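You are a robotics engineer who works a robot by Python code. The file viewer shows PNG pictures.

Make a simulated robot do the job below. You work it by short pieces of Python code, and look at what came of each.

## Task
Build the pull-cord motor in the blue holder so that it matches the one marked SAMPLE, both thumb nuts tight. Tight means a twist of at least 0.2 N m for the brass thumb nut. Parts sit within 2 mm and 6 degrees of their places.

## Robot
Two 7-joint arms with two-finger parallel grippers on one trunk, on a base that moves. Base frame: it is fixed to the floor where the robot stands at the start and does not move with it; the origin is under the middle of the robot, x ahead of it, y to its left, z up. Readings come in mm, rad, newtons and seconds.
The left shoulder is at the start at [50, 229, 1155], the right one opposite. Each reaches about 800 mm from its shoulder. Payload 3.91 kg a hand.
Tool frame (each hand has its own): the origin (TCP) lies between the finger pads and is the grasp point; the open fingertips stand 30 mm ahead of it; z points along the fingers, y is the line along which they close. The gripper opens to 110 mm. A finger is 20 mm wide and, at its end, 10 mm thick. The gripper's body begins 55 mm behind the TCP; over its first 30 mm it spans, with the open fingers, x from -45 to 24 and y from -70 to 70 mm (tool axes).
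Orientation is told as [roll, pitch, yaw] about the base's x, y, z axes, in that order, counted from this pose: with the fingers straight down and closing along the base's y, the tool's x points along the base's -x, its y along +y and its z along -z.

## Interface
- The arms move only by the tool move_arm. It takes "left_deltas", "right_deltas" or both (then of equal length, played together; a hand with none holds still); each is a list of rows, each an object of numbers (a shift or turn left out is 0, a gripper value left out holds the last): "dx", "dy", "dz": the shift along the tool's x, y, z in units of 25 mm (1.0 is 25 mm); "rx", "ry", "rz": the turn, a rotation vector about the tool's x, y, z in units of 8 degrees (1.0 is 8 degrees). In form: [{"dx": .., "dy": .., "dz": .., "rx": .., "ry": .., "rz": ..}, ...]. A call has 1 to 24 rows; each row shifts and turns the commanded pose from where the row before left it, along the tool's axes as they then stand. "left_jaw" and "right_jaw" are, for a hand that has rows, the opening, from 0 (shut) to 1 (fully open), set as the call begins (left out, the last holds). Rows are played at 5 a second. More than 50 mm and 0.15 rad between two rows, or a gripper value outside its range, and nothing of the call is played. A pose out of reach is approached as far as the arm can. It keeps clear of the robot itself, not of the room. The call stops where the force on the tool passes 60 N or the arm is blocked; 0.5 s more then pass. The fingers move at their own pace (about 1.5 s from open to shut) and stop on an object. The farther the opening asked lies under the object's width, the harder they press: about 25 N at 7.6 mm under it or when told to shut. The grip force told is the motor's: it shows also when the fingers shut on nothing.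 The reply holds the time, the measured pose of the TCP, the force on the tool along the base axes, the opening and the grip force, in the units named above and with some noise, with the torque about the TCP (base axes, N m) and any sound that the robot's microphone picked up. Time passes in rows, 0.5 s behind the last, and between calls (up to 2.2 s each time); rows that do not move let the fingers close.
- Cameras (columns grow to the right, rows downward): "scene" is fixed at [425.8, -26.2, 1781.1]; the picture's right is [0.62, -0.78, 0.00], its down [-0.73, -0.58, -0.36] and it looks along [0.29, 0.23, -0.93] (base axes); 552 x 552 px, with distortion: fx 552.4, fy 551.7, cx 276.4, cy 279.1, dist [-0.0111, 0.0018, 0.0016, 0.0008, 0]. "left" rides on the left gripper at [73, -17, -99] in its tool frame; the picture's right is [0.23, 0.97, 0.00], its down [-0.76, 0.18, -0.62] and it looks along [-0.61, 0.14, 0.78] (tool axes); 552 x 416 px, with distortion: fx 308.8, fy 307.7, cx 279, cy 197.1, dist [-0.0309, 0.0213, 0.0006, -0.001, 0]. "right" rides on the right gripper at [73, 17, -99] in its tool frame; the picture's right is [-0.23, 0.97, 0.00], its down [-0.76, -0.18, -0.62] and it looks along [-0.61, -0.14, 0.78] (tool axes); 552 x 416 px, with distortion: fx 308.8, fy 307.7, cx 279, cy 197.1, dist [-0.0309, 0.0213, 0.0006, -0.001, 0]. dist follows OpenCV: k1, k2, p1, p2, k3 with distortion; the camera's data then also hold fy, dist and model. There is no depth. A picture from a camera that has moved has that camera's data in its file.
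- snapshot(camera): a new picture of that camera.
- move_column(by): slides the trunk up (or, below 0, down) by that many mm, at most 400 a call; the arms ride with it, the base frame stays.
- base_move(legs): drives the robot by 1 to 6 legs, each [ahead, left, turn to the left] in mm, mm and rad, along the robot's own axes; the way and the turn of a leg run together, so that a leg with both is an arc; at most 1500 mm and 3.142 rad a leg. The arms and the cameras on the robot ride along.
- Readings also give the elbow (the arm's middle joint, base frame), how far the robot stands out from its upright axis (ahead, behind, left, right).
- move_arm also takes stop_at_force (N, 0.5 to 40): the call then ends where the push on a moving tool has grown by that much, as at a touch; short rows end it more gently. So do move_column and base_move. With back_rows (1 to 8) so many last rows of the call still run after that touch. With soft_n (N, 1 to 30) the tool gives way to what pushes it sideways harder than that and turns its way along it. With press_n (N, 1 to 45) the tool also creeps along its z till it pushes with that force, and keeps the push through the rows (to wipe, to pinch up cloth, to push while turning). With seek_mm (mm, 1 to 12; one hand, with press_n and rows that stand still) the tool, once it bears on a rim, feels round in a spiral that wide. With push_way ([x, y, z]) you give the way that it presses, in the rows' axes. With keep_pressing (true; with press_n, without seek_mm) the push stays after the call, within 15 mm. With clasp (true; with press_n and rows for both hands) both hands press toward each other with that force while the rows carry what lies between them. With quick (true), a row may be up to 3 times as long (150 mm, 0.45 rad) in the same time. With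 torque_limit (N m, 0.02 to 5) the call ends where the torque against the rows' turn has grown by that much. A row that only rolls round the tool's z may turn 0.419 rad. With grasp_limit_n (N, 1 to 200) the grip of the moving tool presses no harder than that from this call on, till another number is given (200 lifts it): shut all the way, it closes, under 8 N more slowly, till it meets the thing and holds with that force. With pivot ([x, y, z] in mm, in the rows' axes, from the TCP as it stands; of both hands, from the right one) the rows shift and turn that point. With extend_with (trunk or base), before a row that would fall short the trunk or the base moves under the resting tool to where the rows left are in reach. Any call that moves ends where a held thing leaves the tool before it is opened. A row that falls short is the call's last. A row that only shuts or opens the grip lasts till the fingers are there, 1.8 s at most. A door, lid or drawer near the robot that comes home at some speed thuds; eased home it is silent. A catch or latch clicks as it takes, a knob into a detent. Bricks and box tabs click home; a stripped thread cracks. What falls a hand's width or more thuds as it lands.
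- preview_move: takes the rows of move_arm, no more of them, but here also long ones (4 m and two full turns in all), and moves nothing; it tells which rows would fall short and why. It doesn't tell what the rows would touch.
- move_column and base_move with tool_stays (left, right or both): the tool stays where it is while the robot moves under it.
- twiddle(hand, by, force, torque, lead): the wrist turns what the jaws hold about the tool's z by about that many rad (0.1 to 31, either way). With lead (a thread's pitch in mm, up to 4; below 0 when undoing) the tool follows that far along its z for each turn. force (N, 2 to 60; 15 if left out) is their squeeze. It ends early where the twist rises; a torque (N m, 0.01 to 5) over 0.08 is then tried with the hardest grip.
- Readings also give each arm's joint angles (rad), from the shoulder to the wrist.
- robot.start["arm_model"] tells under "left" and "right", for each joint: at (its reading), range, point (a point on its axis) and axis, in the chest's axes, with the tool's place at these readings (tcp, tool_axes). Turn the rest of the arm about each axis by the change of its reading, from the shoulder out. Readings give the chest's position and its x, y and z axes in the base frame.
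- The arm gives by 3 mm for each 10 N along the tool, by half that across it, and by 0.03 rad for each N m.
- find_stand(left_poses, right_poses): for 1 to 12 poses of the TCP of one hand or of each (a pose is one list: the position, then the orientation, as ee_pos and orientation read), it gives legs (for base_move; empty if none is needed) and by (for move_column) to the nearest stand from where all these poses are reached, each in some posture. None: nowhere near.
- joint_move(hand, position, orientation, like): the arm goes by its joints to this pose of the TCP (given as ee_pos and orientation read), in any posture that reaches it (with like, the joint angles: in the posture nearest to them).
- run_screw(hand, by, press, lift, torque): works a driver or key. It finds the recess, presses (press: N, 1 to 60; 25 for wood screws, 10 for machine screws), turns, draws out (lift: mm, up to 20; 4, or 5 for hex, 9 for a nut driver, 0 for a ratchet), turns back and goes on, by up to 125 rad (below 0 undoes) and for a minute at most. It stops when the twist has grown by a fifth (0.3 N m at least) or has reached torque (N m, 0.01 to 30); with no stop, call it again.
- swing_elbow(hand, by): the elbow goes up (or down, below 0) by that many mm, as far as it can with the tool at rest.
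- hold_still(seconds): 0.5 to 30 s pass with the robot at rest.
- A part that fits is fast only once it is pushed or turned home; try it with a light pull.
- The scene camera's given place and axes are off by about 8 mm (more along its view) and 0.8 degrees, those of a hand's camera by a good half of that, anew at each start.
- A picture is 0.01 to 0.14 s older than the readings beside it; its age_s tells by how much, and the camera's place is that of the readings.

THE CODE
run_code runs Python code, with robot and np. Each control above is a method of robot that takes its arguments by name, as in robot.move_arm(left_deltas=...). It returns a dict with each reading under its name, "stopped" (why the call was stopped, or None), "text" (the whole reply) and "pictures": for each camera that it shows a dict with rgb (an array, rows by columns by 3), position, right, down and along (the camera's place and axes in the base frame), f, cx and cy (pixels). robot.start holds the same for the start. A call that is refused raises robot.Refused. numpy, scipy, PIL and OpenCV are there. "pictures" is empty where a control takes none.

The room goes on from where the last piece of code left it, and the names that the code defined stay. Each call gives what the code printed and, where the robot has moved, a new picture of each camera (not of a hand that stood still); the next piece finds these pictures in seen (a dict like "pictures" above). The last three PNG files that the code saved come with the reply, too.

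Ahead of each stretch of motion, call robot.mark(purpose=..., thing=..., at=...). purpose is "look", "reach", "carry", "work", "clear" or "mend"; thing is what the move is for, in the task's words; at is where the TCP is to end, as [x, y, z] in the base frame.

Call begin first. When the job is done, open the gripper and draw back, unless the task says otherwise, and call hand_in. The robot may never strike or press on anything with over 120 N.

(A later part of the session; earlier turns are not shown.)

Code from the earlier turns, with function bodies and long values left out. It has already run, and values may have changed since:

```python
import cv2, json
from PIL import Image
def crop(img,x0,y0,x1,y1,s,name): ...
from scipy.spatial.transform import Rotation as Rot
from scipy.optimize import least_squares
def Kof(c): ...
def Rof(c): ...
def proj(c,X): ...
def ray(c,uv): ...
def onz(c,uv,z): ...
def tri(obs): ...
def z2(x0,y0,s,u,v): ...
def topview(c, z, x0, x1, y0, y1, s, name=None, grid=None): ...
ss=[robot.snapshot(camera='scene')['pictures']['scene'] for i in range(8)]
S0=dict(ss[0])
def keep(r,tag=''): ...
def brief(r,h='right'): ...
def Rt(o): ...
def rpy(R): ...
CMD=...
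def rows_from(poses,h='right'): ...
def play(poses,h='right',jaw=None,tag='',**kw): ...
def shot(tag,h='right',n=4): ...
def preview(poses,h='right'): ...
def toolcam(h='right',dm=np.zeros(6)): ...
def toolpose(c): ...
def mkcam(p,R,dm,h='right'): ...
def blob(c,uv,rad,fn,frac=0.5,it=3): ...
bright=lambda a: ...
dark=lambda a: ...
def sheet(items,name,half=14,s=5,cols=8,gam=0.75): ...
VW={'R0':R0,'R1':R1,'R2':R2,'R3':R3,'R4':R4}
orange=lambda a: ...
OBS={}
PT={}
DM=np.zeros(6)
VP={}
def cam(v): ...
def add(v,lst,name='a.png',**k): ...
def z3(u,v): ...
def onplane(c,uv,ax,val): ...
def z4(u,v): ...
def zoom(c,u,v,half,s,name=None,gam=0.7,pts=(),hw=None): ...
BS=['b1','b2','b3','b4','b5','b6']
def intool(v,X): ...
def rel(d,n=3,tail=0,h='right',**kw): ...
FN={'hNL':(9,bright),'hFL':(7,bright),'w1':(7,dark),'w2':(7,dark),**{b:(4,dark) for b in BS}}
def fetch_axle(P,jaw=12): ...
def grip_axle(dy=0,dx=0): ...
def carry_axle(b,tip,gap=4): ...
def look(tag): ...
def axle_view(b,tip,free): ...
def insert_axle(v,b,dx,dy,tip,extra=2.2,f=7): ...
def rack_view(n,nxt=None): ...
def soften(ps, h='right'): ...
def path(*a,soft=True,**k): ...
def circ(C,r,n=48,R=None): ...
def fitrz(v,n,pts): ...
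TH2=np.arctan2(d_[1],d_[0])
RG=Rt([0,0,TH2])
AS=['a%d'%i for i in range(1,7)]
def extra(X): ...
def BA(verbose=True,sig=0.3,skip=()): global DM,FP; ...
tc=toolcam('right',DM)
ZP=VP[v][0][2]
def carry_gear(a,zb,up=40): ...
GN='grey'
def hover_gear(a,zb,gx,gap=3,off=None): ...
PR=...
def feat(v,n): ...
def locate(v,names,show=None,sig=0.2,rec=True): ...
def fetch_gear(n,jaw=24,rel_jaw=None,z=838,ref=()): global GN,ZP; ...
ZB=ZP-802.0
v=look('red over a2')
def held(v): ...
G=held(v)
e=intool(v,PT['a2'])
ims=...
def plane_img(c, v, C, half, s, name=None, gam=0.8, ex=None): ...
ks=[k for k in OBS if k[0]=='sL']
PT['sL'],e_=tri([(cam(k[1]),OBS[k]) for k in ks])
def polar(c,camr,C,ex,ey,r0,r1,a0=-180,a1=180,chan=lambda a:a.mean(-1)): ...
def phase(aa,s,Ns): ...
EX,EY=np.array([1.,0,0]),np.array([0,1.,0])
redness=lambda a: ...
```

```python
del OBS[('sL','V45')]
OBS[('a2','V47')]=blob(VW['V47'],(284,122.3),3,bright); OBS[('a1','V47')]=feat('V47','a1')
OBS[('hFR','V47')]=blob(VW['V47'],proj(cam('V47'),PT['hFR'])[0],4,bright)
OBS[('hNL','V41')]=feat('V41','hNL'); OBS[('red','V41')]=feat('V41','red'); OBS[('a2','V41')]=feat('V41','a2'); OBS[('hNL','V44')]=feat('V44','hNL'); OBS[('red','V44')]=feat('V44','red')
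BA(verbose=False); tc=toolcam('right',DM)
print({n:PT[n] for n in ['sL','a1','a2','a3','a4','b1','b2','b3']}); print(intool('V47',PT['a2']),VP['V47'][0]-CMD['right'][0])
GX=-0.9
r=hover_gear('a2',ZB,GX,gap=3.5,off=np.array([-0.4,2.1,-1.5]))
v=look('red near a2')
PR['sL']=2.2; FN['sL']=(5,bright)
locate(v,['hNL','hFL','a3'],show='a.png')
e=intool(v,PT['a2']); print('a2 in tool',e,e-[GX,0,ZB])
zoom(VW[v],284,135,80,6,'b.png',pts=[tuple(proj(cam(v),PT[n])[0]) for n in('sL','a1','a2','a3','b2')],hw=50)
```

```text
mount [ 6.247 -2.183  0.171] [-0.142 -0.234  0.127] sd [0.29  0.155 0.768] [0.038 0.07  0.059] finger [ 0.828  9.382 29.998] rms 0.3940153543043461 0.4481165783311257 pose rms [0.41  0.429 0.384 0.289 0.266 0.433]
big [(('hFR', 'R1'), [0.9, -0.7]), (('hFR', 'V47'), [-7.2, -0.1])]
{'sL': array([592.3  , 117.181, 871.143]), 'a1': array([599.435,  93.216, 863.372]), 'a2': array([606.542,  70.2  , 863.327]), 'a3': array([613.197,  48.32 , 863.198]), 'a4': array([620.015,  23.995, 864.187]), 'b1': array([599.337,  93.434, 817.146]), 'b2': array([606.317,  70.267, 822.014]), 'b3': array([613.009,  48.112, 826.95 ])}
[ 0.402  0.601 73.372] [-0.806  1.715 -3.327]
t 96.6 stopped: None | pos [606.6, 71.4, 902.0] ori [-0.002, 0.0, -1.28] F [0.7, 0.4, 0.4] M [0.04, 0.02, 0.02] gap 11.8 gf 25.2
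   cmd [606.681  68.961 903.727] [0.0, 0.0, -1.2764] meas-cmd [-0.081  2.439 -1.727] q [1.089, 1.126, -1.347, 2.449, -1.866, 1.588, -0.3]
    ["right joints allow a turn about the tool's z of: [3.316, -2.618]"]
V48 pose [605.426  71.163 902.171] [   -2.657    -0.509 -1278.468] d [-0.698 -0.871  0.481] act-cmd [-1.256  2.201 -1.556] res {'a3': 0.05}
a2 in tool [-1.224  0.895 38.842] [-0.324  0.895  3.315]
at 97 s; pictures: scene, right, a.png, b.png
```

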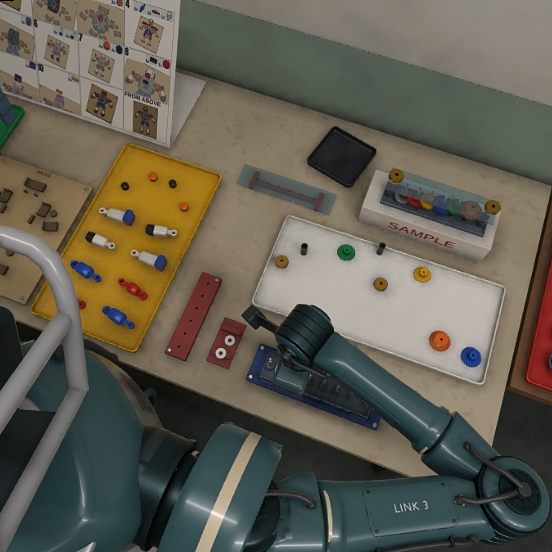

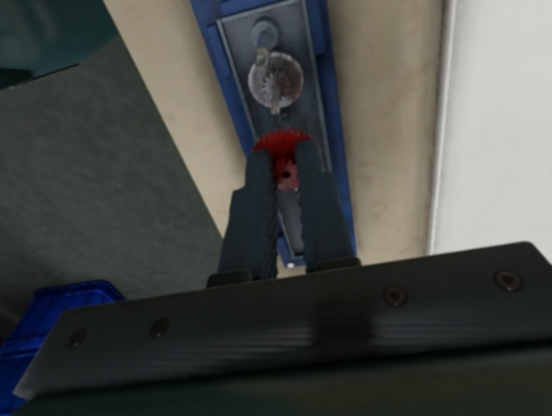

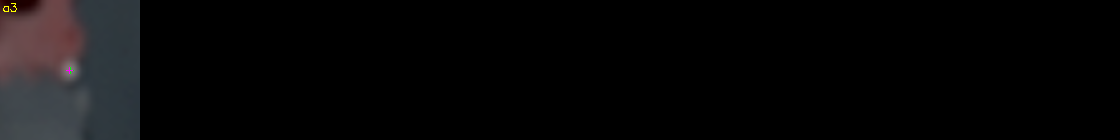

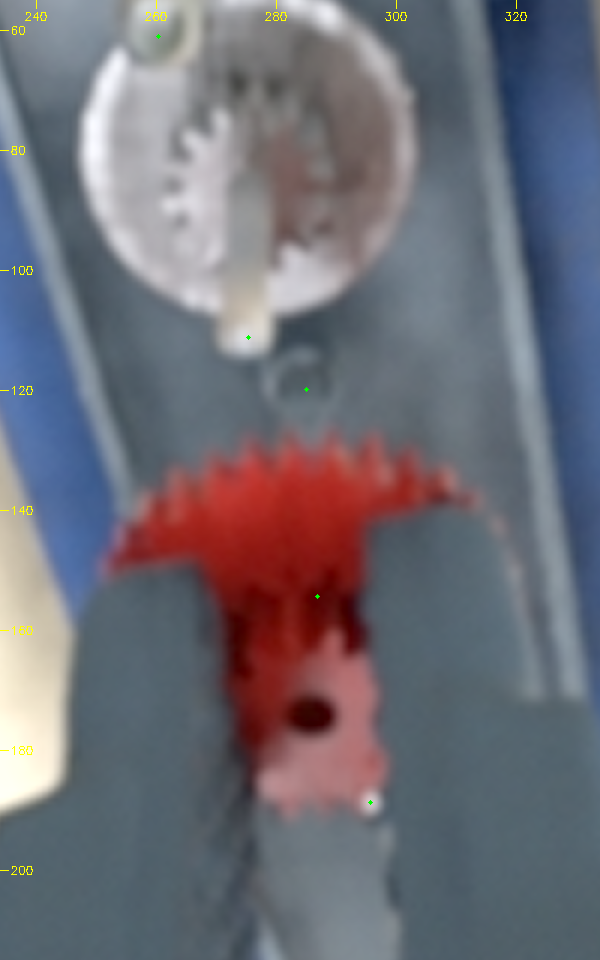

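```python
del OBS[('hFR','V47')]
def thread(dx,dy,D,f=3,tag=''):
    p,R=CMD['right']; robot.mark(purpose='work',thing=GN+' gear',at=(p+R@[dx,dy,D]).tolist())
    zs=[1.2,2.5,3.8,5.2,7,9.5,13]
    while zs[-1]<D-14: zs.append(zs[-1]+4.5)
    zs+=list(np.linspace(zs[-1],D,7)[1:])
    r=play([(p+R@[dx,dy,z],R) for z in zs],stop_at_force=f,tag='thread '+GN)
    v=look(GN+' down'); VP[v]=toolpose(VW[v]); print('gear bottom z',VP[v][0][2]-ZB,VP[v][0])
    if r['stopped']: CMD['right'][0][2]=VP[v][0][2]+1.2
    zoom(VW[v],284,150,75,6,'b.png',hw=60)
    return r,v
r,v=thread(0,0.3,VP[v][0][2]-ZB-PT['b2'][2]+0.8)
```

```text
t 101.0 stopped: stopped in row 18 (right hand): the force on the tool changed by as much as was asked; the commanded pose now lies on the row's line, as far along as the tool got | pos [606.2, 70.8, 857.7] ori [0.0, 0.0, -1.28] F [0.2, -0.2, 0.6] M [0.02, 0.03, 0.02] gap 11.8 gf 24.5
   cmd [606.968  69.048 858.298] [0.0, 0.0, -1.2764] meas-cmd [-0.768  1.752 -0.598] q [0.99, 1.107, -1.415, 2.389, -2.012, 1.508, -0.319]
    ["right joints allow a turn about the tool's z of: [3.665, -2.793]", "stopped in row 18 (right hand): the force on the tool changed by as much as was asked; the commanded pose now lies on the row's line, as far along as the tool got"]
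gear bottom z 822.0935830718039 [606.188  71.361 857.621]
at 101 s; pictures: scene, right, b.png
```

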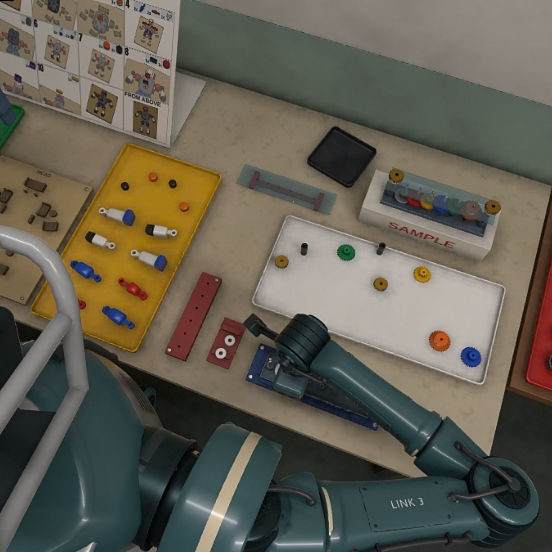

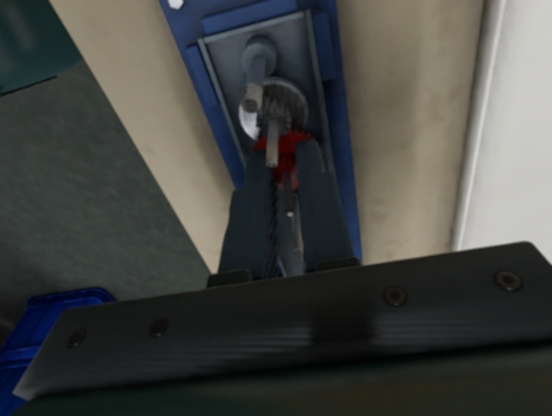

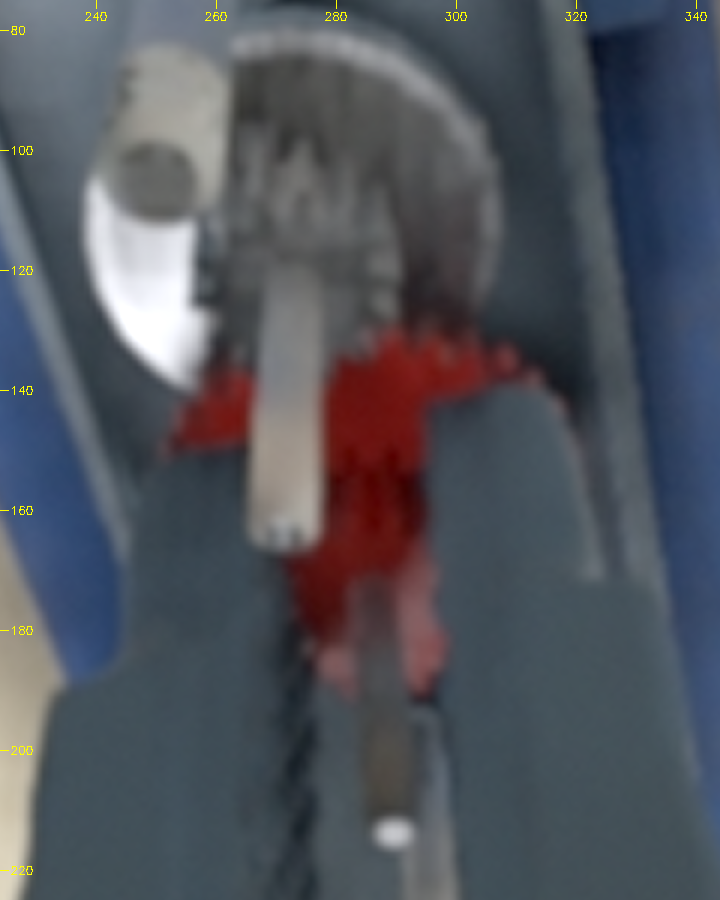

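```python
S0['f32']=np.mean([s['rgb'] for s in ss],0).astype(np.float32)
sp={'hNL':((250,376.2),3,bright),'hFL':((261.7,347.2),3,bright),'hNR':((374.2,424.2),3,bright),'hFR':((383.7,393.7),3,bright),'rackfar':((216.2,279.7),3,bright),'w1':((220.3,352.7),3,dark),'w2':((229.3,339.7),3,dark),'nut1':((281.2,260.5),2,dark),'nut2':((380.7,283),2,dark),'orange':((441,339),2,dark),'yellow':((423.2,271.7),1,dark),'sp1':((303.7,245),2,dark),'sp2':((381.7,245),2,dark),'blue':((472.8,355),1,dark),'red':((350.5,313.3),1,dark),'green':((346.3,249.7),1,dark)}
SU={n:blob(S0,uv,max(rad,2),fn) if rad>1 else np.array(uv) for n,(uv,rad,fn) in sp.items()}
def scam(x):
    c={k:S0[k] for k in('f','fy','cx','cy','dist')}; c['position']=S0['position']+x[:3]
    c.update(zip(('right','down','along'),Rof(S0)@Rot.from_rotvec(x[3:]).as_matrix().T)); return c
s=least_squares(lambda x:np.r_[((proj(scam(x),[PT[n] for n in SU])-list(SU.values()))/0.2).ravel(),x[:3]/8,x[3:]/0.012],np.zeros(6),loss='soft_l1',x_scale='jac')
SC=scam(s.x); print(s.x,np.round(s.fun[:-6].reshape(-1,2)*0.2,2).tolist())
UU=np.array([-np.sin(TH2),np.cos(TH2),0]); VV=np.array([-np.cos(TH2),-np.sin(TH2),0])
def uvz(X): X=np.array(X); return np.array([X@UU,X@VV,X[2]])
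za=lambda u,v:z2(350,150,6,u,v)
bl,br=onz(SC,za(52,425),801),onz(SC,za(790,668),801); print('box bottom',uvz(bl),uvz(br))
for z in (840,850,860,870): print(z,uvz(onz(SC,za(72,342),z)),uvz(onz(SC,za(845,595),z)),uvz(onz(SC,za(155,120),z)))
for z in (900,910,920,930,940): a,b=onz(SC,za(281,148),z),onz(SC,za(861,337),z); print(z,uvz(a),uvz(b),np.linalg.norm(a-b))
print('yellow',uvz(PT['yellow']),'sp2',uvz(PT['sp2']),'sL',uvz(PT['sL']),[uvz(PT[b]) for b in BS])
```

```text
[ 2.025 11.016  1.535 -0.007 -0.003 -0.015] [[-0.15, 0.12], [-0.14, -0.11], [-0.03, 0.07], [-0.08, 0.02], [0.07, -0.3], [-0.05, 0.07], [0.05, 0.09], [0.05, 0.08], [-0.15, -0.03], [-0.07, -0.15], [0.08, 0.08], [0.28, 0.26], [-0.72, 0.21], [0.13, -0.14], [0.36, -0.23], [0.12, -0.15]]
box bottom [ 940.739 -116.987  801.   ] [ 942.776 -366.751  801.   ]
840 [ 950.42  -114.722  840.   ] [ 952.138 -368.162  840.   ] [1040.11  -115.167  840.   ]
850 [ 944.634 -114.976  850.   ] [ 946.334 -365.727  850.   ] [1033.372 -115.416  850.   ]
860 [ 938.848 -115.23   860.   ] [ 940.53  -363.292  860.   ] [1026.635 -115.666  860.   ]
870 [ 933.062 -115.484  870.   ] [ 934.726 -360.858  870.   ] [1019.897 -115.915  870.   ]
900 [1004.105 -156.08   900.   ] [1003.736 -339.011  900.   ] 182.93075289394994
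910 [ 997.318 -155.883  910.   ] [ 996.952 -336.741  910.   ] 180.85820049980268
920 [ 990.53  -155.686  920.   ] [ 990.169 -334.471  920.   ] 178.78564810565533
930 [ 983.743 -155.488  930.   ] [ 983.386 -332.201  930.   ] 176.71309571150798
940 [ 976.955 -155.291  940.   ] [ 976.602 -329.931  940.   ] 174.64054331736068
yellow [ 872.621 -265.681  816.339] sp2 [ 888.235 -175.387  833.334] sL [600.82  -59.715 871.143] [array([600.664, -84.483, 817.146]), array([ 600.621, -108.679,  822.014]), array([ 600.598, -131.822,  826.95 ]), array([ 600.552, -156.899,  831.811]), array([ 600.563, -181.441,  836.798]), array([ 600.503, -207.632,  841.669])]
at 101 s; pictures: none, as the robot has not moved
```

```python
GN='yellow'; OFFT=np.array([0.0,2.2,-1.8])
p,R=CMD['right']; tg=np.r_[PT['yellow'][:2],838]-OFFT
robot.mark(purpose='clear',thing='red gear',at=[float(p[0]),float(p[1]),925])
play([(p,R)],jaw=24,tag='release')
robot.mark(purpose='reach',thing='yellow gear',at=tg.tolist())
r=play(path([[p[0],p[1],975],[tg[0],tg[1],975]],blend=55,vmax=40,soft=False),jaw=24,tag='to yellow')
v=look('over yellow'); VS1=v
crop(VW[v]['rgb'],330,0,552,260,4,'a.png')
```

```text
t 101.5 stopped: None | pos [606.3, 70.8, 857.7] ori [0.0, 0.0, -1.28] F [0.1, -0.4, 1.0] M [0.01, 0.0, -0.01] gap 23.6 gf 0.0
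   cmd [606.968  69.048 858.821] [0.0, 0.0, -1.2764] meas-cmd [-0.668  1.752 -1.121] q [0.99, 1.107, -1.415, 2.389, -2.012, 1.508, -0.319]
    ["right joints allow a turn about the tool's z of: [3.665, -2.793]"]
t 104.5 stopped: None | pos [910.6, -0.2, 974.2] ori [-0.002, 0.0, -1.278] F [1.0, 0.1, 0.0] M [-0.01, 0.0, -0.04] gap 23.6 gf 0.1
   cmd [912.17   -3.261 975.   ] [0.0, 0.0, -1.2764] meas-cmd [-1.57   3.061 -0.8  ] q [1.4, 0.817, -1.236, 1.176, -1.759, 1.719, -1.272]
    ["right joints allow a turn about the tool's z of: [4.363, -1.745]"]
at 105 s; pictures: scene, right, a.png
```

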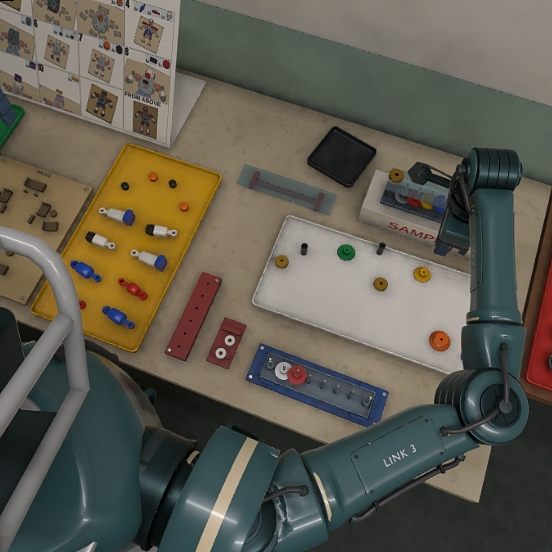

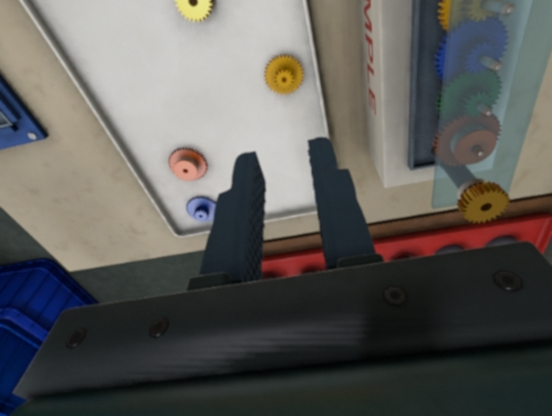

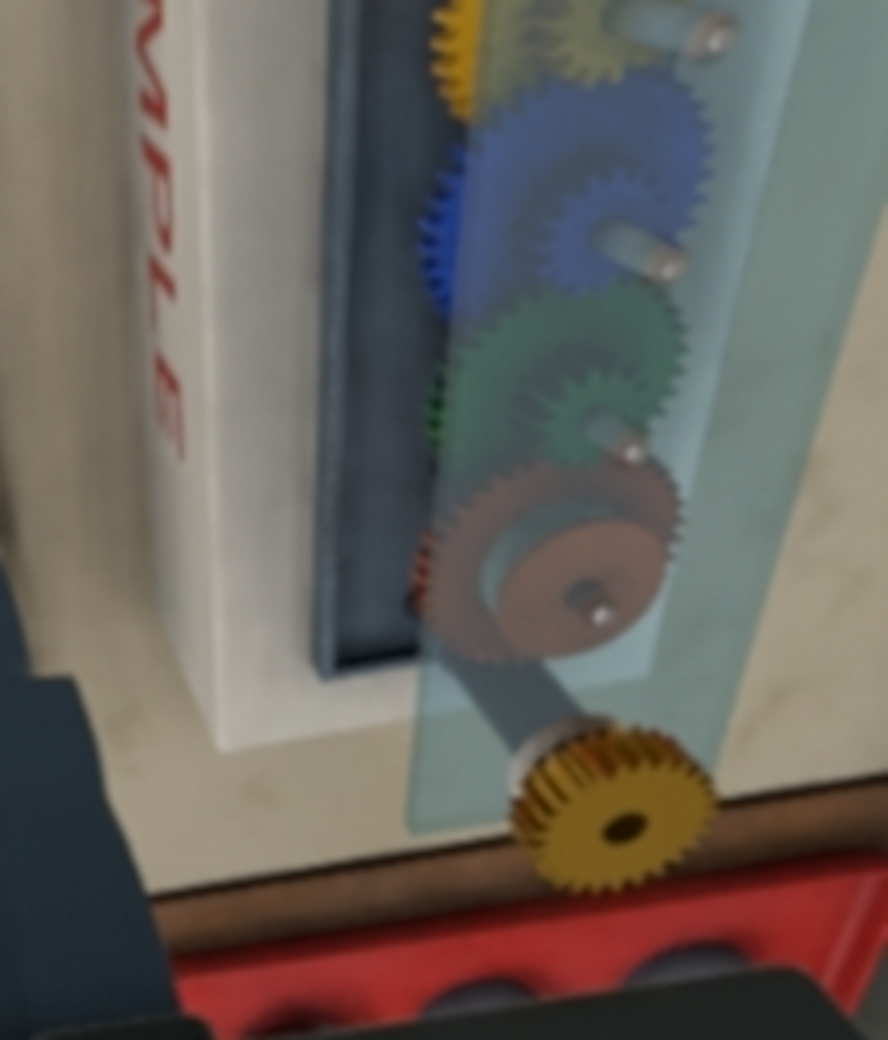

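```python
add(v,[('yellow',(283.5,76),3,dark),('orange',(186.3,168),3,dark),('blue',(199.3,212),2,dark),('hFR',(32,135.5),5,bright)],'a.png')
BA(verbose=False); tc=toolcam('right',DM); print({n:PT[n] for n in('yellow','blue','orange','green')},VP[v][0]-CMD['right'][0])
tg=np.r_[PT['yellow'][:2],838]-np.array([-0.5,2.4,-1.5])
r=play(path([tg+[0,0,25],tg],vmax=36),tag='down yellow')
def at_gear(n,ref=()):
    global ZP
    v=look('at '+n)
    if ref: locate(v,list(ref))
    else: VP[v]=toolpose(VW[v])
    ZP=VP[v][0][2]; e=intool(v,PT[n]); q=blob(VW[v],proj(tc,e)[0],6,dark); e2=onplane(tc,q,2,e[2]); print(n,'in tool',e,'seen',e2,'ZP',ZP)
    zoom(VW[v],284,160,45,10,'b.png',pts=[tuple(q),(*proj(tc,[0,0,e[2]])[0],(255,0,0))])
    return v,e2
v,e=at_gear('yellow',['orange'])
```

```text
mount [ 6.355 -2.304  0.063] [-0.199 -0.252  0.136] sd [0.298 0.146 0.764] [0.035 0.073 0.055] finger [ 0.855  9.383 30.001] rms 0.3246218543927127 0.46487331179568914 pose rms [0.401 0.423 0.406 0.312 0.301 0.385]
big [(('hFR', 'R1'), [0.9, -0.7]), (('blue', 'V50'), [0.3, 5.8])]
{'yellow': array([912.019,  -1.017, 816.647]), 'blue': array([ 828.496, -155.948,  816.926]), 'orange': array([820.028, -95.926, 816.673]), 'green': array([860.339, 140.333, 816.692])} [-1.258  3.307  0.008]
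t 106.4 stopped: None | pos [912.6, -0.9, 837.8] ori [0.0, 0.0, -1.278] F [0.1, -0.4, -0.5] M [0.01, -0.02, -0.01] gap 23.7 gf 0.0
   cmd [912.519  -3.417 839.5  ] [0.0, 0.0, -1.2764] meas-cmd [ 0.081  2.517 -1.7  ] q [1.182, 0.761, -1.29, 1.061, -1.819, 1.442, -1.319]
    ["right joints allow a turn about the tool's z of: [4.363, -1.571]"]
V51 pose [912.183   0.001 837.884] [   -0.099    -0.82  -1277.103] d [ 0.036 -0.155  0.205] act-cmd [-0.336  3.418 -1.616] res {'orange': 0.01}
yellow in tool [-0.91  -0.449 21.238] seen [-0.649 -0.78  21.238] ZP 837.8841361089648
at 106 s; pictures: scene, right, a.png, b.png
```

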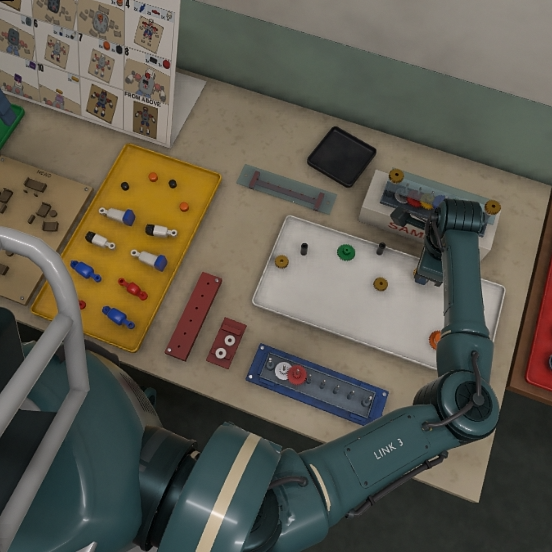

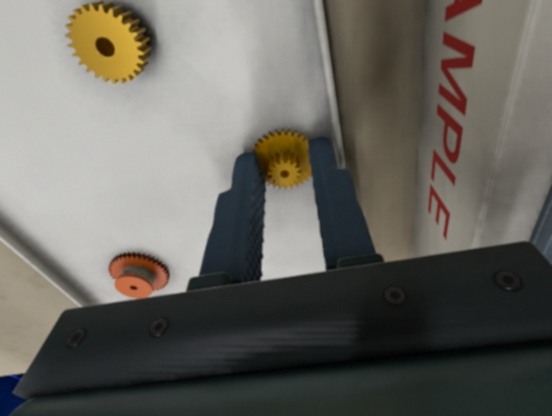

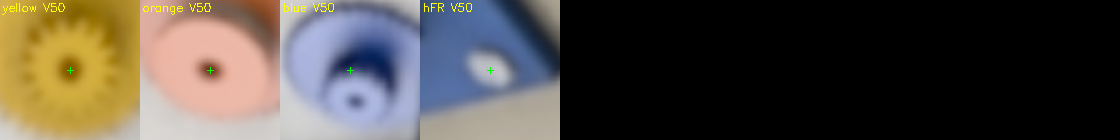

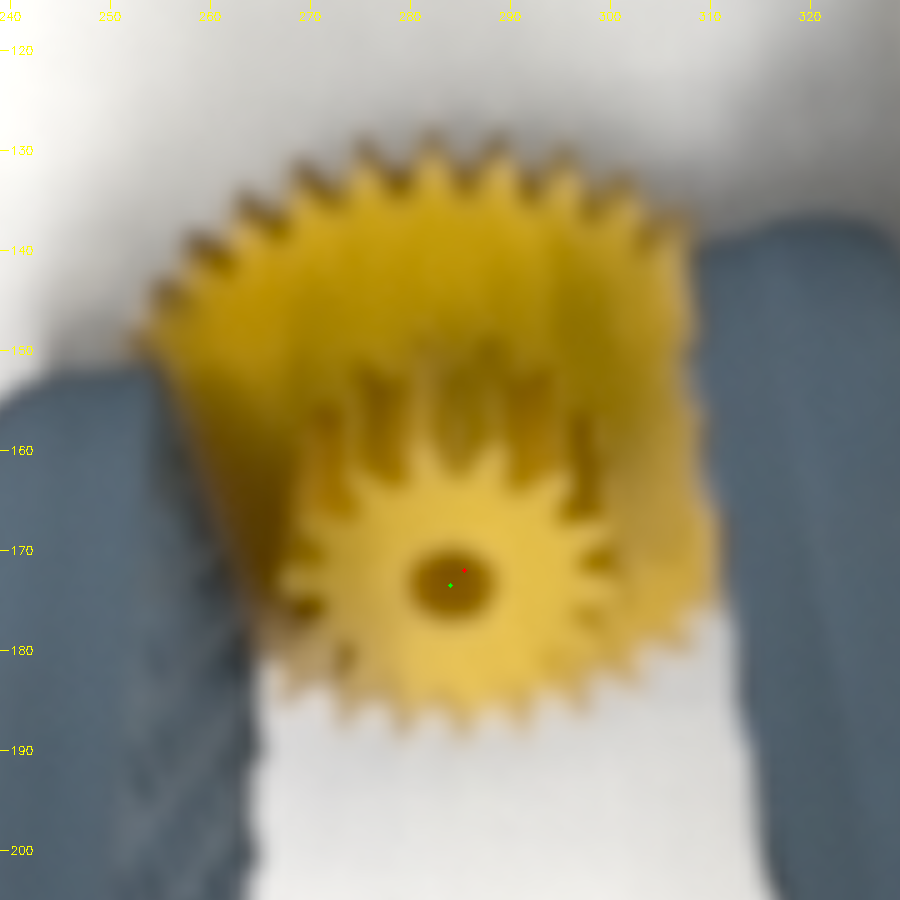

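```python
OBS[('blue','V50')]=blob(VW['V50'],OBS[('blue','V50')]+[1,6.3],2,dark)
r=play(rel([0,0,0],1),jaw=0,tag='grip yellow')
ZB=ZP-802.0; OFFH=np.array([-0.7,2.1,-1.8])
def over_axle(i,prevname):
    a=AS[i]; v=look(GN+' over '+a); VP[v]=toolpose(VW[v])
    G=held(v)
    e=intool(v,PT[a]); q=blob(VW[v],proj(tc,e)[0],3,bright); e2=onplane(tc,q,2,e[2]); print(a,'in tool',e,'seen',e2,'act-cmd',VP[v][0]-CMD['right'][0])
    zoom(VW[v],284,115,85,6,'b.png',pts=[tuple(q),(*proj(tc,G)[0],(255,255,0))]+[(*proj(cam(v),PT[n])[0],(255,0,255)) for n in [a,AS[i-1],BS[i]]],hw=50)
    plane_img(VW[v],cam(v),PT[BS[i-1]]+[0,0,14.6],20,15,'a.png')
    return v,G,e2
r=carry_gear('a3',ZB)
v,G,e2=over_axle(2,'red')
```

```text
t 107.2 stopped: None | pos [912.5, -0.8, 838.1] ori [0.0, 0.0, -1.278] F [0.3, -0.3, 1.9] M [0.01, 0.04, 0.01] gap 11.9 gf 24.5
   cmd [912.519  -3.417 839.5  ] [0.0, 0.0, -1.2764] meas-cmd [-0.019  2.617 -1.4  ] q [1.182, 0.761, -1.29, 1.061, -1.819, 1.442, -1.319]
    ["right joints allow a turn about the tool's z of: [4.363, -1.571]"]
t 110.6 stopped: None | pos [613.3, 47.3, 939.4] ori [0.0, 0.0, -1.28] F [-0.1, -0.3, 0.9] M [0.01, 0.01, 0.01] gap 11.9 gf 24.7
   cmd [613.798  46.203 940.884] [0.0, 0.0, -1.2764] meas-cmd [-0.498  1.097 -1.484] q [1.138, 1.225, -1.239, 2.47, -1.719, 1.635, -0.38]
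    ["right joints allow a turn about the tool's z of: [3.316, -2.618]"]
held hole [-0.734 -0.048 21.284]
a3 in tool [-0.2   -0.292 76.326] seen [-0.42  -0.261 76.326] act-cmd [-0.461  2.505 -1.371]
at 111 s; pictures: scene, right, b.png, a.png
```

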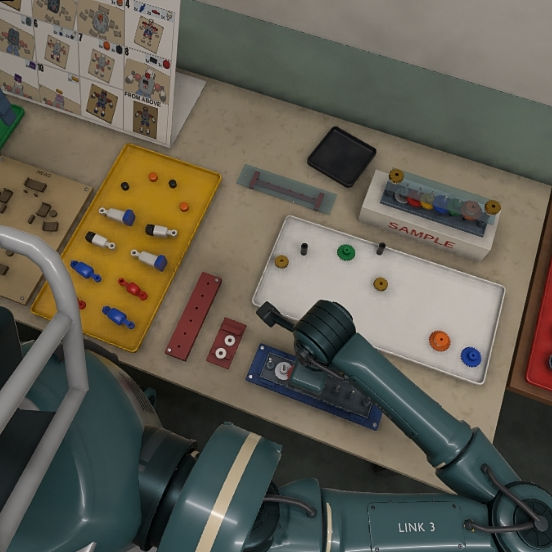

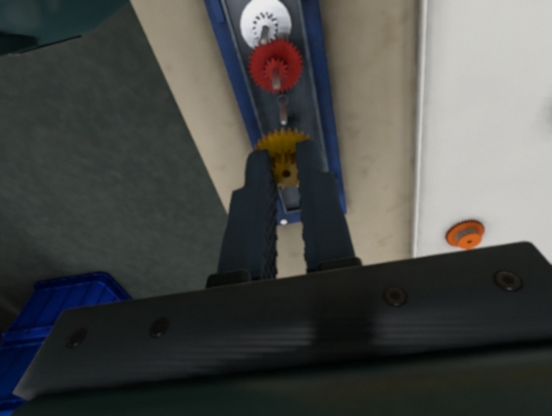

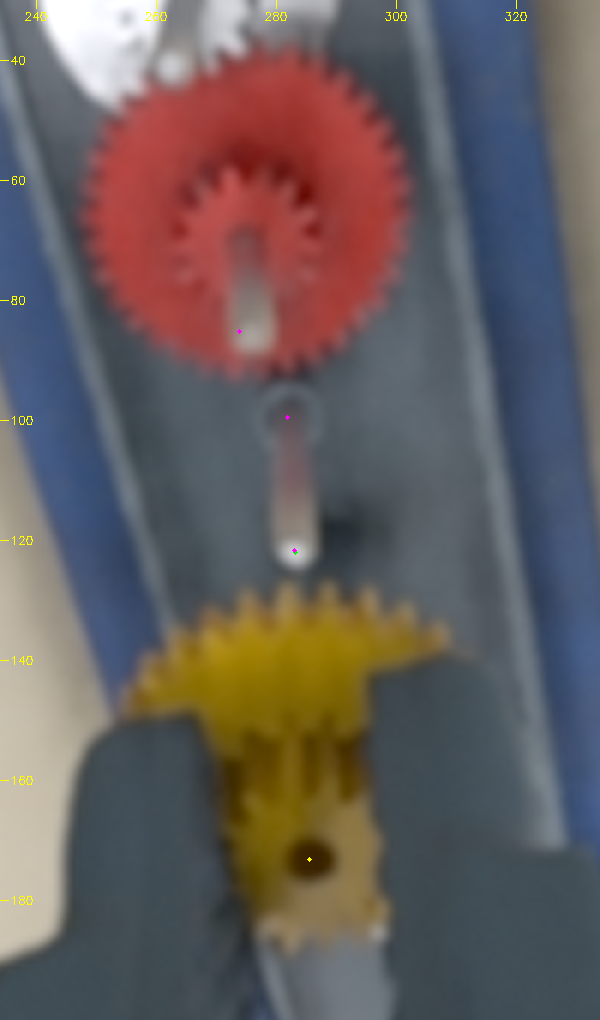

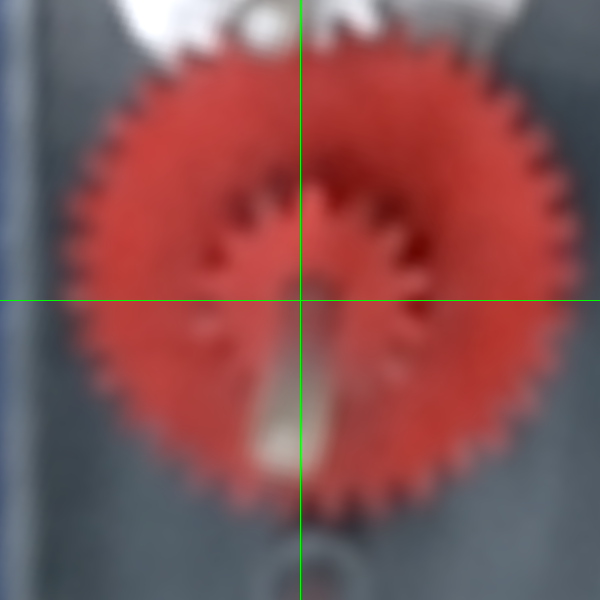

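```python
NT={'red':34,'yellow':32,'blue':36,'green':35,'orange':38}
chroma=lambda a:(a.max(-1)-a.min(-1))/(a.max(-1)+10)*100
def mesh_turn(v,i,G):
    N=NT[GN]; rp=N/2
    w=phase(*polar(VW[v],tc,[G[0],G[1],ZP-805],EX,EY,rp-0.8,rp+0.6,-45,35,chroma),[N])[0]
    e=intool(v,PT[BS[i-1]]+[0,0,14.6])
    best=None
    for dx in np.arange(-1.5,1.6,0.25):
        for dy in np.arange(-1.5,1.6,0.25):
            ph=phase(*polar(VW[v],tc,e+[dx,dy,0],EX,EY,6.2,7.4,-130,130),[14])[0]
            if best is None or ph[1]>best[0][1]: best=(ph,dx,dy)
    ph=best[0]; yp=-7*np.radians(ph[2]); yw=rp*np.radians(w[2])
    need=(yp+np.pi/2-yw+np.pi/2)%np.pi-np.pi/2
    print('wheel',w,'pinion',best,'yp',yp,'yw',yw,'turn deg',np.degrees(need/rp))
    return need/rp
dth=mesh_turn(v,2,G)
def hover2(G,e2,dth,gap=3.2,adj=(0,0)):
    p,R=CMD['right']; Rn=R@Rot.from_rotvec([0,0,dth]).as_matrix()
    tg=p+R@[e2[0]+adj[0],e2[1]+adj[1],e2[2]-ZB-gap]-Rn@[G[0],G[1],0]
    return play(path([tg+[0,0,10],tg],Rn,vmax=15,rot_span=(0,0.7)),tag='hover '+GN)
def near_axle(i,G,vprev):
    a=AS[i]; v=look(GN+' near '+a); VP[v]=toolpose(VW[v])
    print('act-cmd',VP[v][0]-CMD['right'][0],a,'in tool (encoders)',intool(v,PT[a])-[G[0],G[1],ZB])
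    return v
r=hover2(G,e2,dth); v0=v
v=near_axle(2,G,v0)
zoom(VW[v],284,125,85,6,'b.png',pts=[(*proj(cam(v),PT[n])[0],(255,0,255)) for n in ['a1','a2','a4','b3']],hw=50)
```

```text
wheel (32, np.float64(2.45), np.float64(-2.72)) pinion ((14, np.float64(5.18), np.float64(0.05)), np.float64(-0.25), np.float64(0.75)) yp -0.006108652381980153 yw -0.7595672904679323 turn deg -2.9268749999999994
t 112.1 stopped: None | pos [614.1, 47.5, 902.7] ori [-0.003, -0.001, -1.231] F [0.2, -0.8, -0.2] M [0.01, 0.01, -0.02] gap 11.9 gf 24.8
   cmd [613.467  46.433 903.642] [0.0, 0.0, -1.2253] meas-cmd [ 0.633  1.067 -0.942] q [1.047, 1.218, -1.304, 2.443, -1.857, 1.562, -0.442]
    ["right joints allow a turn about the tool's z of: [3.491, -2.443]"]
act-cmd [-0.141  1.666 -1.14 ] a3 in tool (encoders) [1.089 0.006 3.43 ]
at 112 s; pictures: scene, right, b.png
```

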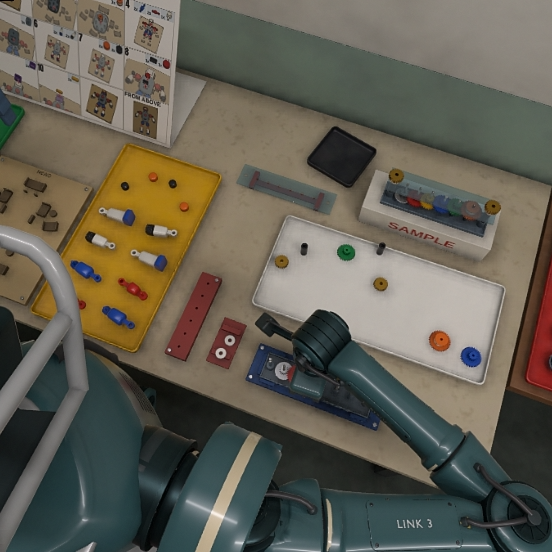

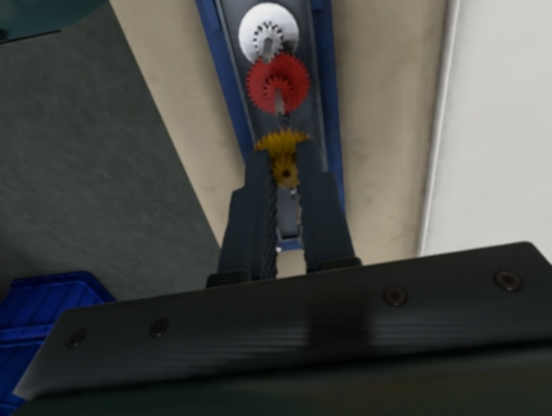

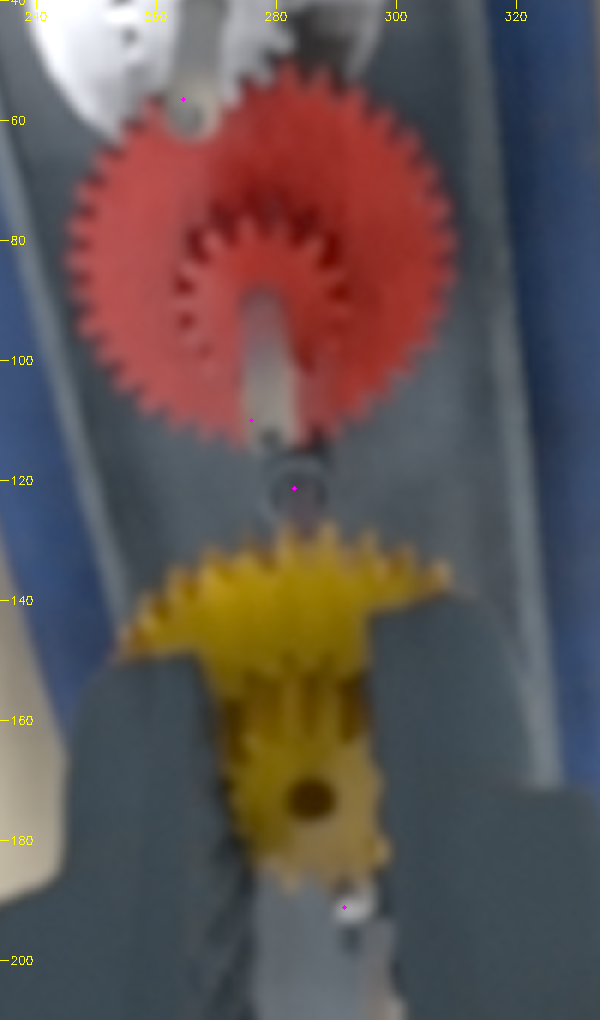

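```python
def plane_f(v,C,half,s):
    g=(np.arange(int(2*half*s))+0.5)/s-half; A,B=np.meshgrid(g,g)
    X=np.array(C)+A[...,None]*UU-B[...,None]*VV
    uv=proj(cam(v),X.reshape(-1,3)).astype(np.float32)
    return cv2.remap(VW[v]['f32'],uv[:,0].reshape(A.shape),uv[:,1].reshape(A.shape),cv2.INTER_CUBIC),A,B
def shift(v0,v1,C,r0,r1,mask=None,chan=None,s=4,rng=2.5):
    a,A,B=plane_f(v0,C,r1+rng+1,s); b,_,_=plane_f(v1,C,r1+rng+1,s)
    f=chan or (lambda x:np.log(x.mean(-1)+8))
    a,b=f(a).astype(np.float32),f(b).astype(np.float32)
    a=a-cv2.GaussianBlur(a,(0,0),2*s); b=b-cv2.GaussianBlur(b,(0,0),2*s)
    rr=np.hypot(A,B); m=(rr>=r0)&(rr<=r1)
    if mask: m&=mask(A,-B)
    k=int(rng*s); res=cv2.matchTemplate(b,a[k:-k,k:-k],cv2.TM_CCORR_NORMED,mask=m[k:-k,k:-k].astype(np.float32))
    j,i=np.unravel_index(res.argmax(),res.shape); j=min(max(j,1),2*k-1); i=min(max(i,1),2*k-1)
    sub=lambda l,c,r:0.5*(l-r)/(l-2*c+r)
    du=(i-k+sub(*res[j,i-1:i+2]))/s; dv=-(j-k+sub(*res[j-1:j+2,i]))/s
    return du,dv,res.max()
def refine(v0,v1,i,e2,G):
    prev=PT[BS[i-1]]
    o=[shift(v0,v1,prev+[0,0,3.5],13,21,mask=lambda A,B:abs(A)>6,chan=chroma),shift(v0,v1,prev+[0,0,14.6],4.5,9.5,mask=lambda A,B:(B>0)|(abs(A)>4)),shift(v0,v1,PT[BS[i]],2,5,mask=lambda A,B:B>-1)]
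    print('shifts',np.round(o,2).tolist())
    w=np.array([max(k[2]-0.5,0.01) for k in o]); du,dv=(np.array(o)[:,:2]*w[:,None]).sum(0)/w.sum()
    X=VP[v0][0]+VP[v0][1]@e2+du*UU+dv*VV
    err=intool(v1,X)-[G[0],G[1],ZB]; print('error',err); return err
err=refine(v0,v,2,e2,G)
```

```text
shifts [[0.15, -0.57, 0.92], [0.15, -0.6, 0.85], [0.45, -0.9, 0.66]]
error [0.22  0.2   3.431]
at 112 s; pictures: none, as the robot has not moved
```

```python
r,v=thread(0.1,0.15,VP[v][0][2]-ZB-PT['b3'][2]+0.8)
```

```text
t 116.1 stopped: stopped in row 16 (right hand): the force on the tool changed by as much as was asked; the commanded pose now lies on the row's line, as far along as the tool got | pos [613.8, 48.5, 863.0] ori [-0.003, -0.001, -1.231] F [0.4, 0.3, -0.1] M [0.0, 0.0, -0.01] gap 11.9 gf 24.8
   cmd [613.574  46.577 863.229] [0.0, 0.0, -1.2253] meas-cmd [ 0.226  1.923 -0.229] q [0.96, 1.194, -1.363, 2.395, -1.986, 1.489, -0.45]
    ["right joints allow a turn about the tool's z of: [3.491, -2.618]", "stopped in row 16 (right hand): the force on the tool changed by as much as was asked; the commanded pose now lies on the row's line, as far along as the tool got"]
gear bottom z 827.7563672647183 [613.619  49.409 863.641]
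at 116 s; pictures: scene, right, b.png
```

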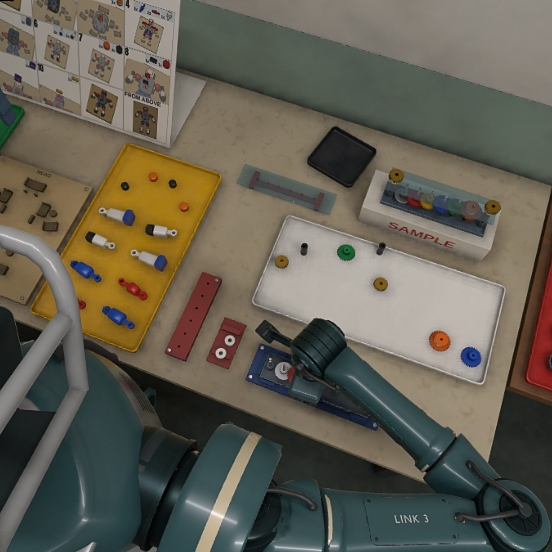

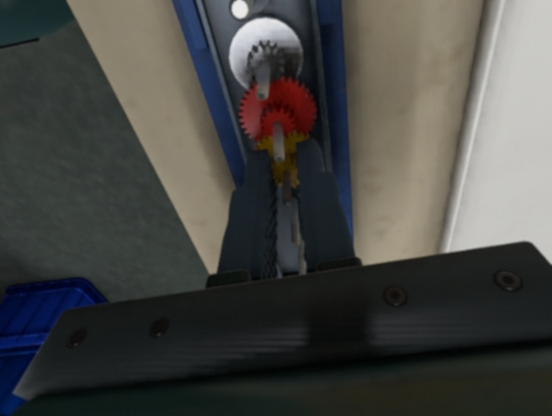

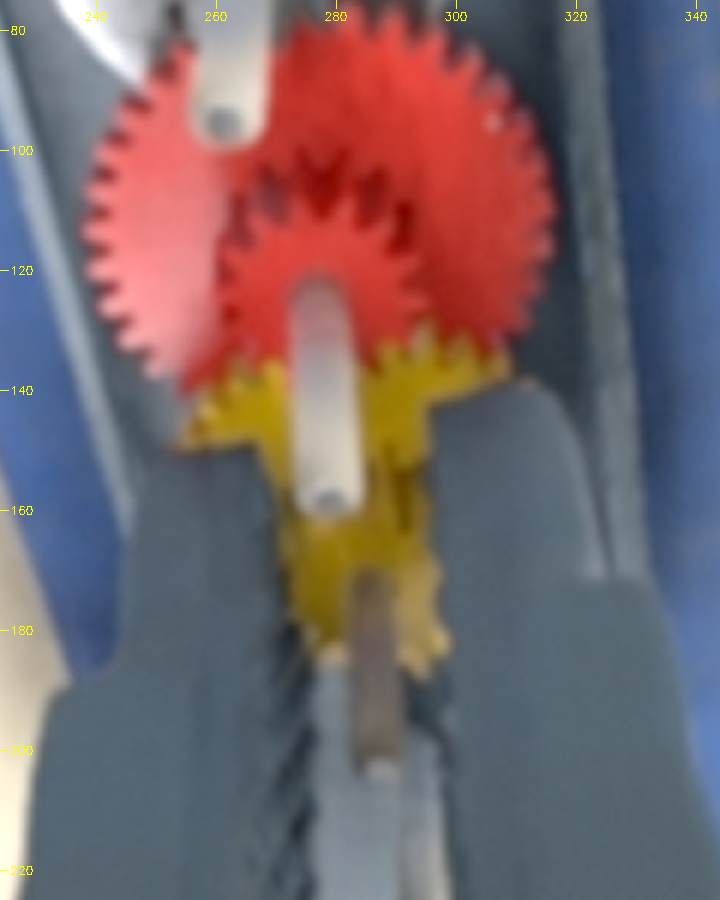

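```python
BA(verbose=False); tc=toolcam('right',DM); print(PT['blue'])
def fetch_gear(n,jaw=24,z=838,off=(-0.3,2.6,-1.6),ref=(),rel_jaw=24):
    global GN
    p,R=CMD['right']; tg=np.r_[PT[n][:2],z]-np.array(off)
    robot.mark(purpose='clear',thing=GN+' gear',at=[float(p[0]),float(p[1]),925])
    play([(p,R)],jaw=rel_jaw,tag='release'); GN=n
    robot.mark(purpose='reach',thing=n+' gear',at=tg.tolist())
    r=play(path([[p[0],p[1],940],[tg[0],tg[1],920],tg+[0,0,20],tg],RG,blend=32,vmax=38,rot_span=(0.25,0.8)),jaw=jaw,tag='to '+n)
    return at_gear(n,ref)
v,e=fetch_gear('blue',ref=['orange'])
```

```text
mount [ 6.324 -2.257  0.076] [-0.177 -0.242  0.131] sd [0.297 0.146 0.764] [0.035 0.073 0.055] finger [ 0.85   9.385 30.002] rms 0.14425726693048768 0.4587542495643102 pose rms [0.403 0.419 0.368 0.283 0.265 0.378]
big [(('hFR', 'R1'), [0.9, -0.7])]
[ 829.442 -156.556  816.681]
t 116.6 stopped: None | pos [613.8, 48.5, 863.0] ori [-0.003, -0.001, -1.231] F [0.4, -1.0, -0.5] M [0.02, 0.0, 0.01] gap 23.8 gf 0.1
   cmd [613.574  46.577 864.841] [0.0, 0.0, -1.2253] meas-cmd [ 0.226  1.923 -1.841] q [0.96, 1.194, -1.363, 2.395, -1.986, 1.489, -0.45]
    ["right joints allow a turn about the tool's z of: [3.491, -2.618]"]
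t 120.0 stopped: None | pos [828.9, -157.7, 839.0] ori [0.001, 0.003, -1.279] F [-0.1, 0.2, 0.0] M [-0.02, 0.03, 0.03] gap 23.8 gf 0.1
   cmd [ 829.742 -159.156  839.6  ] [0.0, 0.0, -1.2764] meas-cmd [-0.842  1.456 -0.6  ] q [1.018, 1.255, -1.265, 1.408, -1.7, 1.325, -1.454]
    ["right joints allow a turn about the tool's z of: [4.363, -1.396]"]
V55 pose [ 828.697 -157.469  837.939] [   -0.743     1.671 -1279.128] d [-0.157 -0.727  0.094] act-cmd [-1.046  1.688 -1.661] res {'orange': 0.02}
blue in tool [ 0.624  0.992 21.259] seen [ 0.488  1.019 21.259] ZP 837.9391448956782
at 120 s; pictures: scene, right, b.png
```

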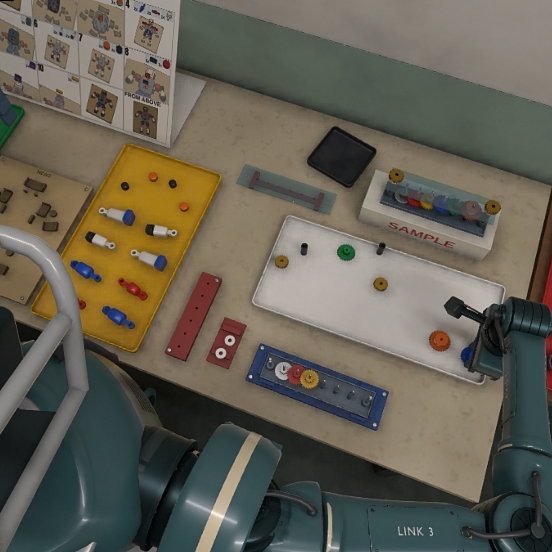

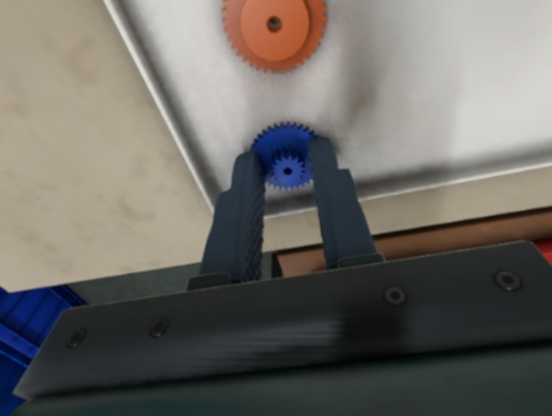

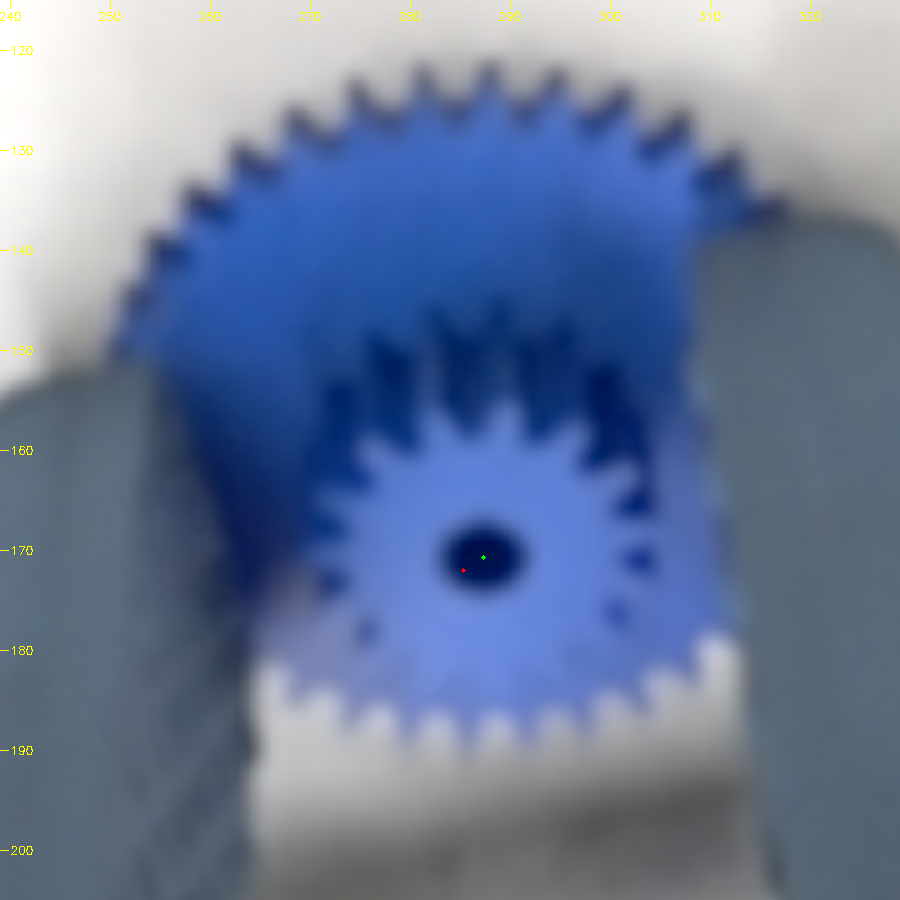

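```python
print('blue pinion',phase(*polar(VW[v],tc,e,EX,EY,6.6,8,-110,110),range(12,19)),'yellow pinion',phase(*polar(VW['V51'],tc,[-0.65,-0.78,21.24],EX,EY,6.2,7.5,-110,110),range(12,19)))
r=play(rel([0,0.5,0],1),jaw=0,tag='grip blue')
ZB=ZP-802.0; OFFH=np.array([-0.5,2.2,-1.5])
r=carry_gear('a4',ZB,up=45)
v,G,e2=over_axle(3,'yellow'); dth=mesh_turn(v,3,G)
```

```text
blue pinion [(15, np.float64(8.21), np.float64(-3.98)), (14, np.float64(6.88), np.float64(-4.75)), (16, np.float64(6.39), np.float64(-3.35))] yellow pinion [(14, np.float64(7.51), np.float64(2.74)), (15, np.float64(6.05), np.float64(3.13)), (13, np.float64(5.83), np.float64(2.25))]
t 120.8 stopped: None | pos [829.3, -156.7, 838.6] ori [-0.001, 0.003, -1.279] F [-0.2, -0.3, -0.8] M [-0.02, 0.0, 0.01] gap 12.7 gf 25.3
   cmd [ 830.221 -159.011  839.6  ] [0.0, 0.0, -1.2764] meas-cmd [-0.921  2.311 -1.   ] q [1.018, 1.251, -1.265, 1.405, -1.7, 1.326, -1.454]
    ["right joints allow a turn about the tool's z of: [4.363, -1.396]"]
t 124.1 stopped: None | pos [620.1, 24.5, 943.8] ori [0.001, 0.003, -1.279] F [0.6, -0.1, -1.1] M [0.02, -0.01, -0.02] gap 12.7 gf 25.1
   cmd [620.436  21.773 945.639] [0.0, 0.0, -1.2764] meas-cmd [-0.336  2.727 -1.839] q [1.14, 1.332, -1.222, 2.463, -1.688, 1.602, -0.485]
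    ["right joints allow a turn about the tool's z of: [3.491, -2.443]"]
held hole [-0.125 -0.105 21.339]
a4 in tool [-0.254  0.194 79.58 ] seen [ 0.032  0.631 79.58 ] act-cmd [-0.634  2.313 -1.877]
wheel (36, np.float64(3.07), np.float64(5.0)) pinion ((14, np.float64(7.06), np.float64(-4.33)), np.float64(0.0), np.float64(0.5)) yp 0.5290092962794813 yw 1.5707963267948966 turn deg 1.6838888888888888
at 124 s; pictures: scene, right, b.png, a.png
```

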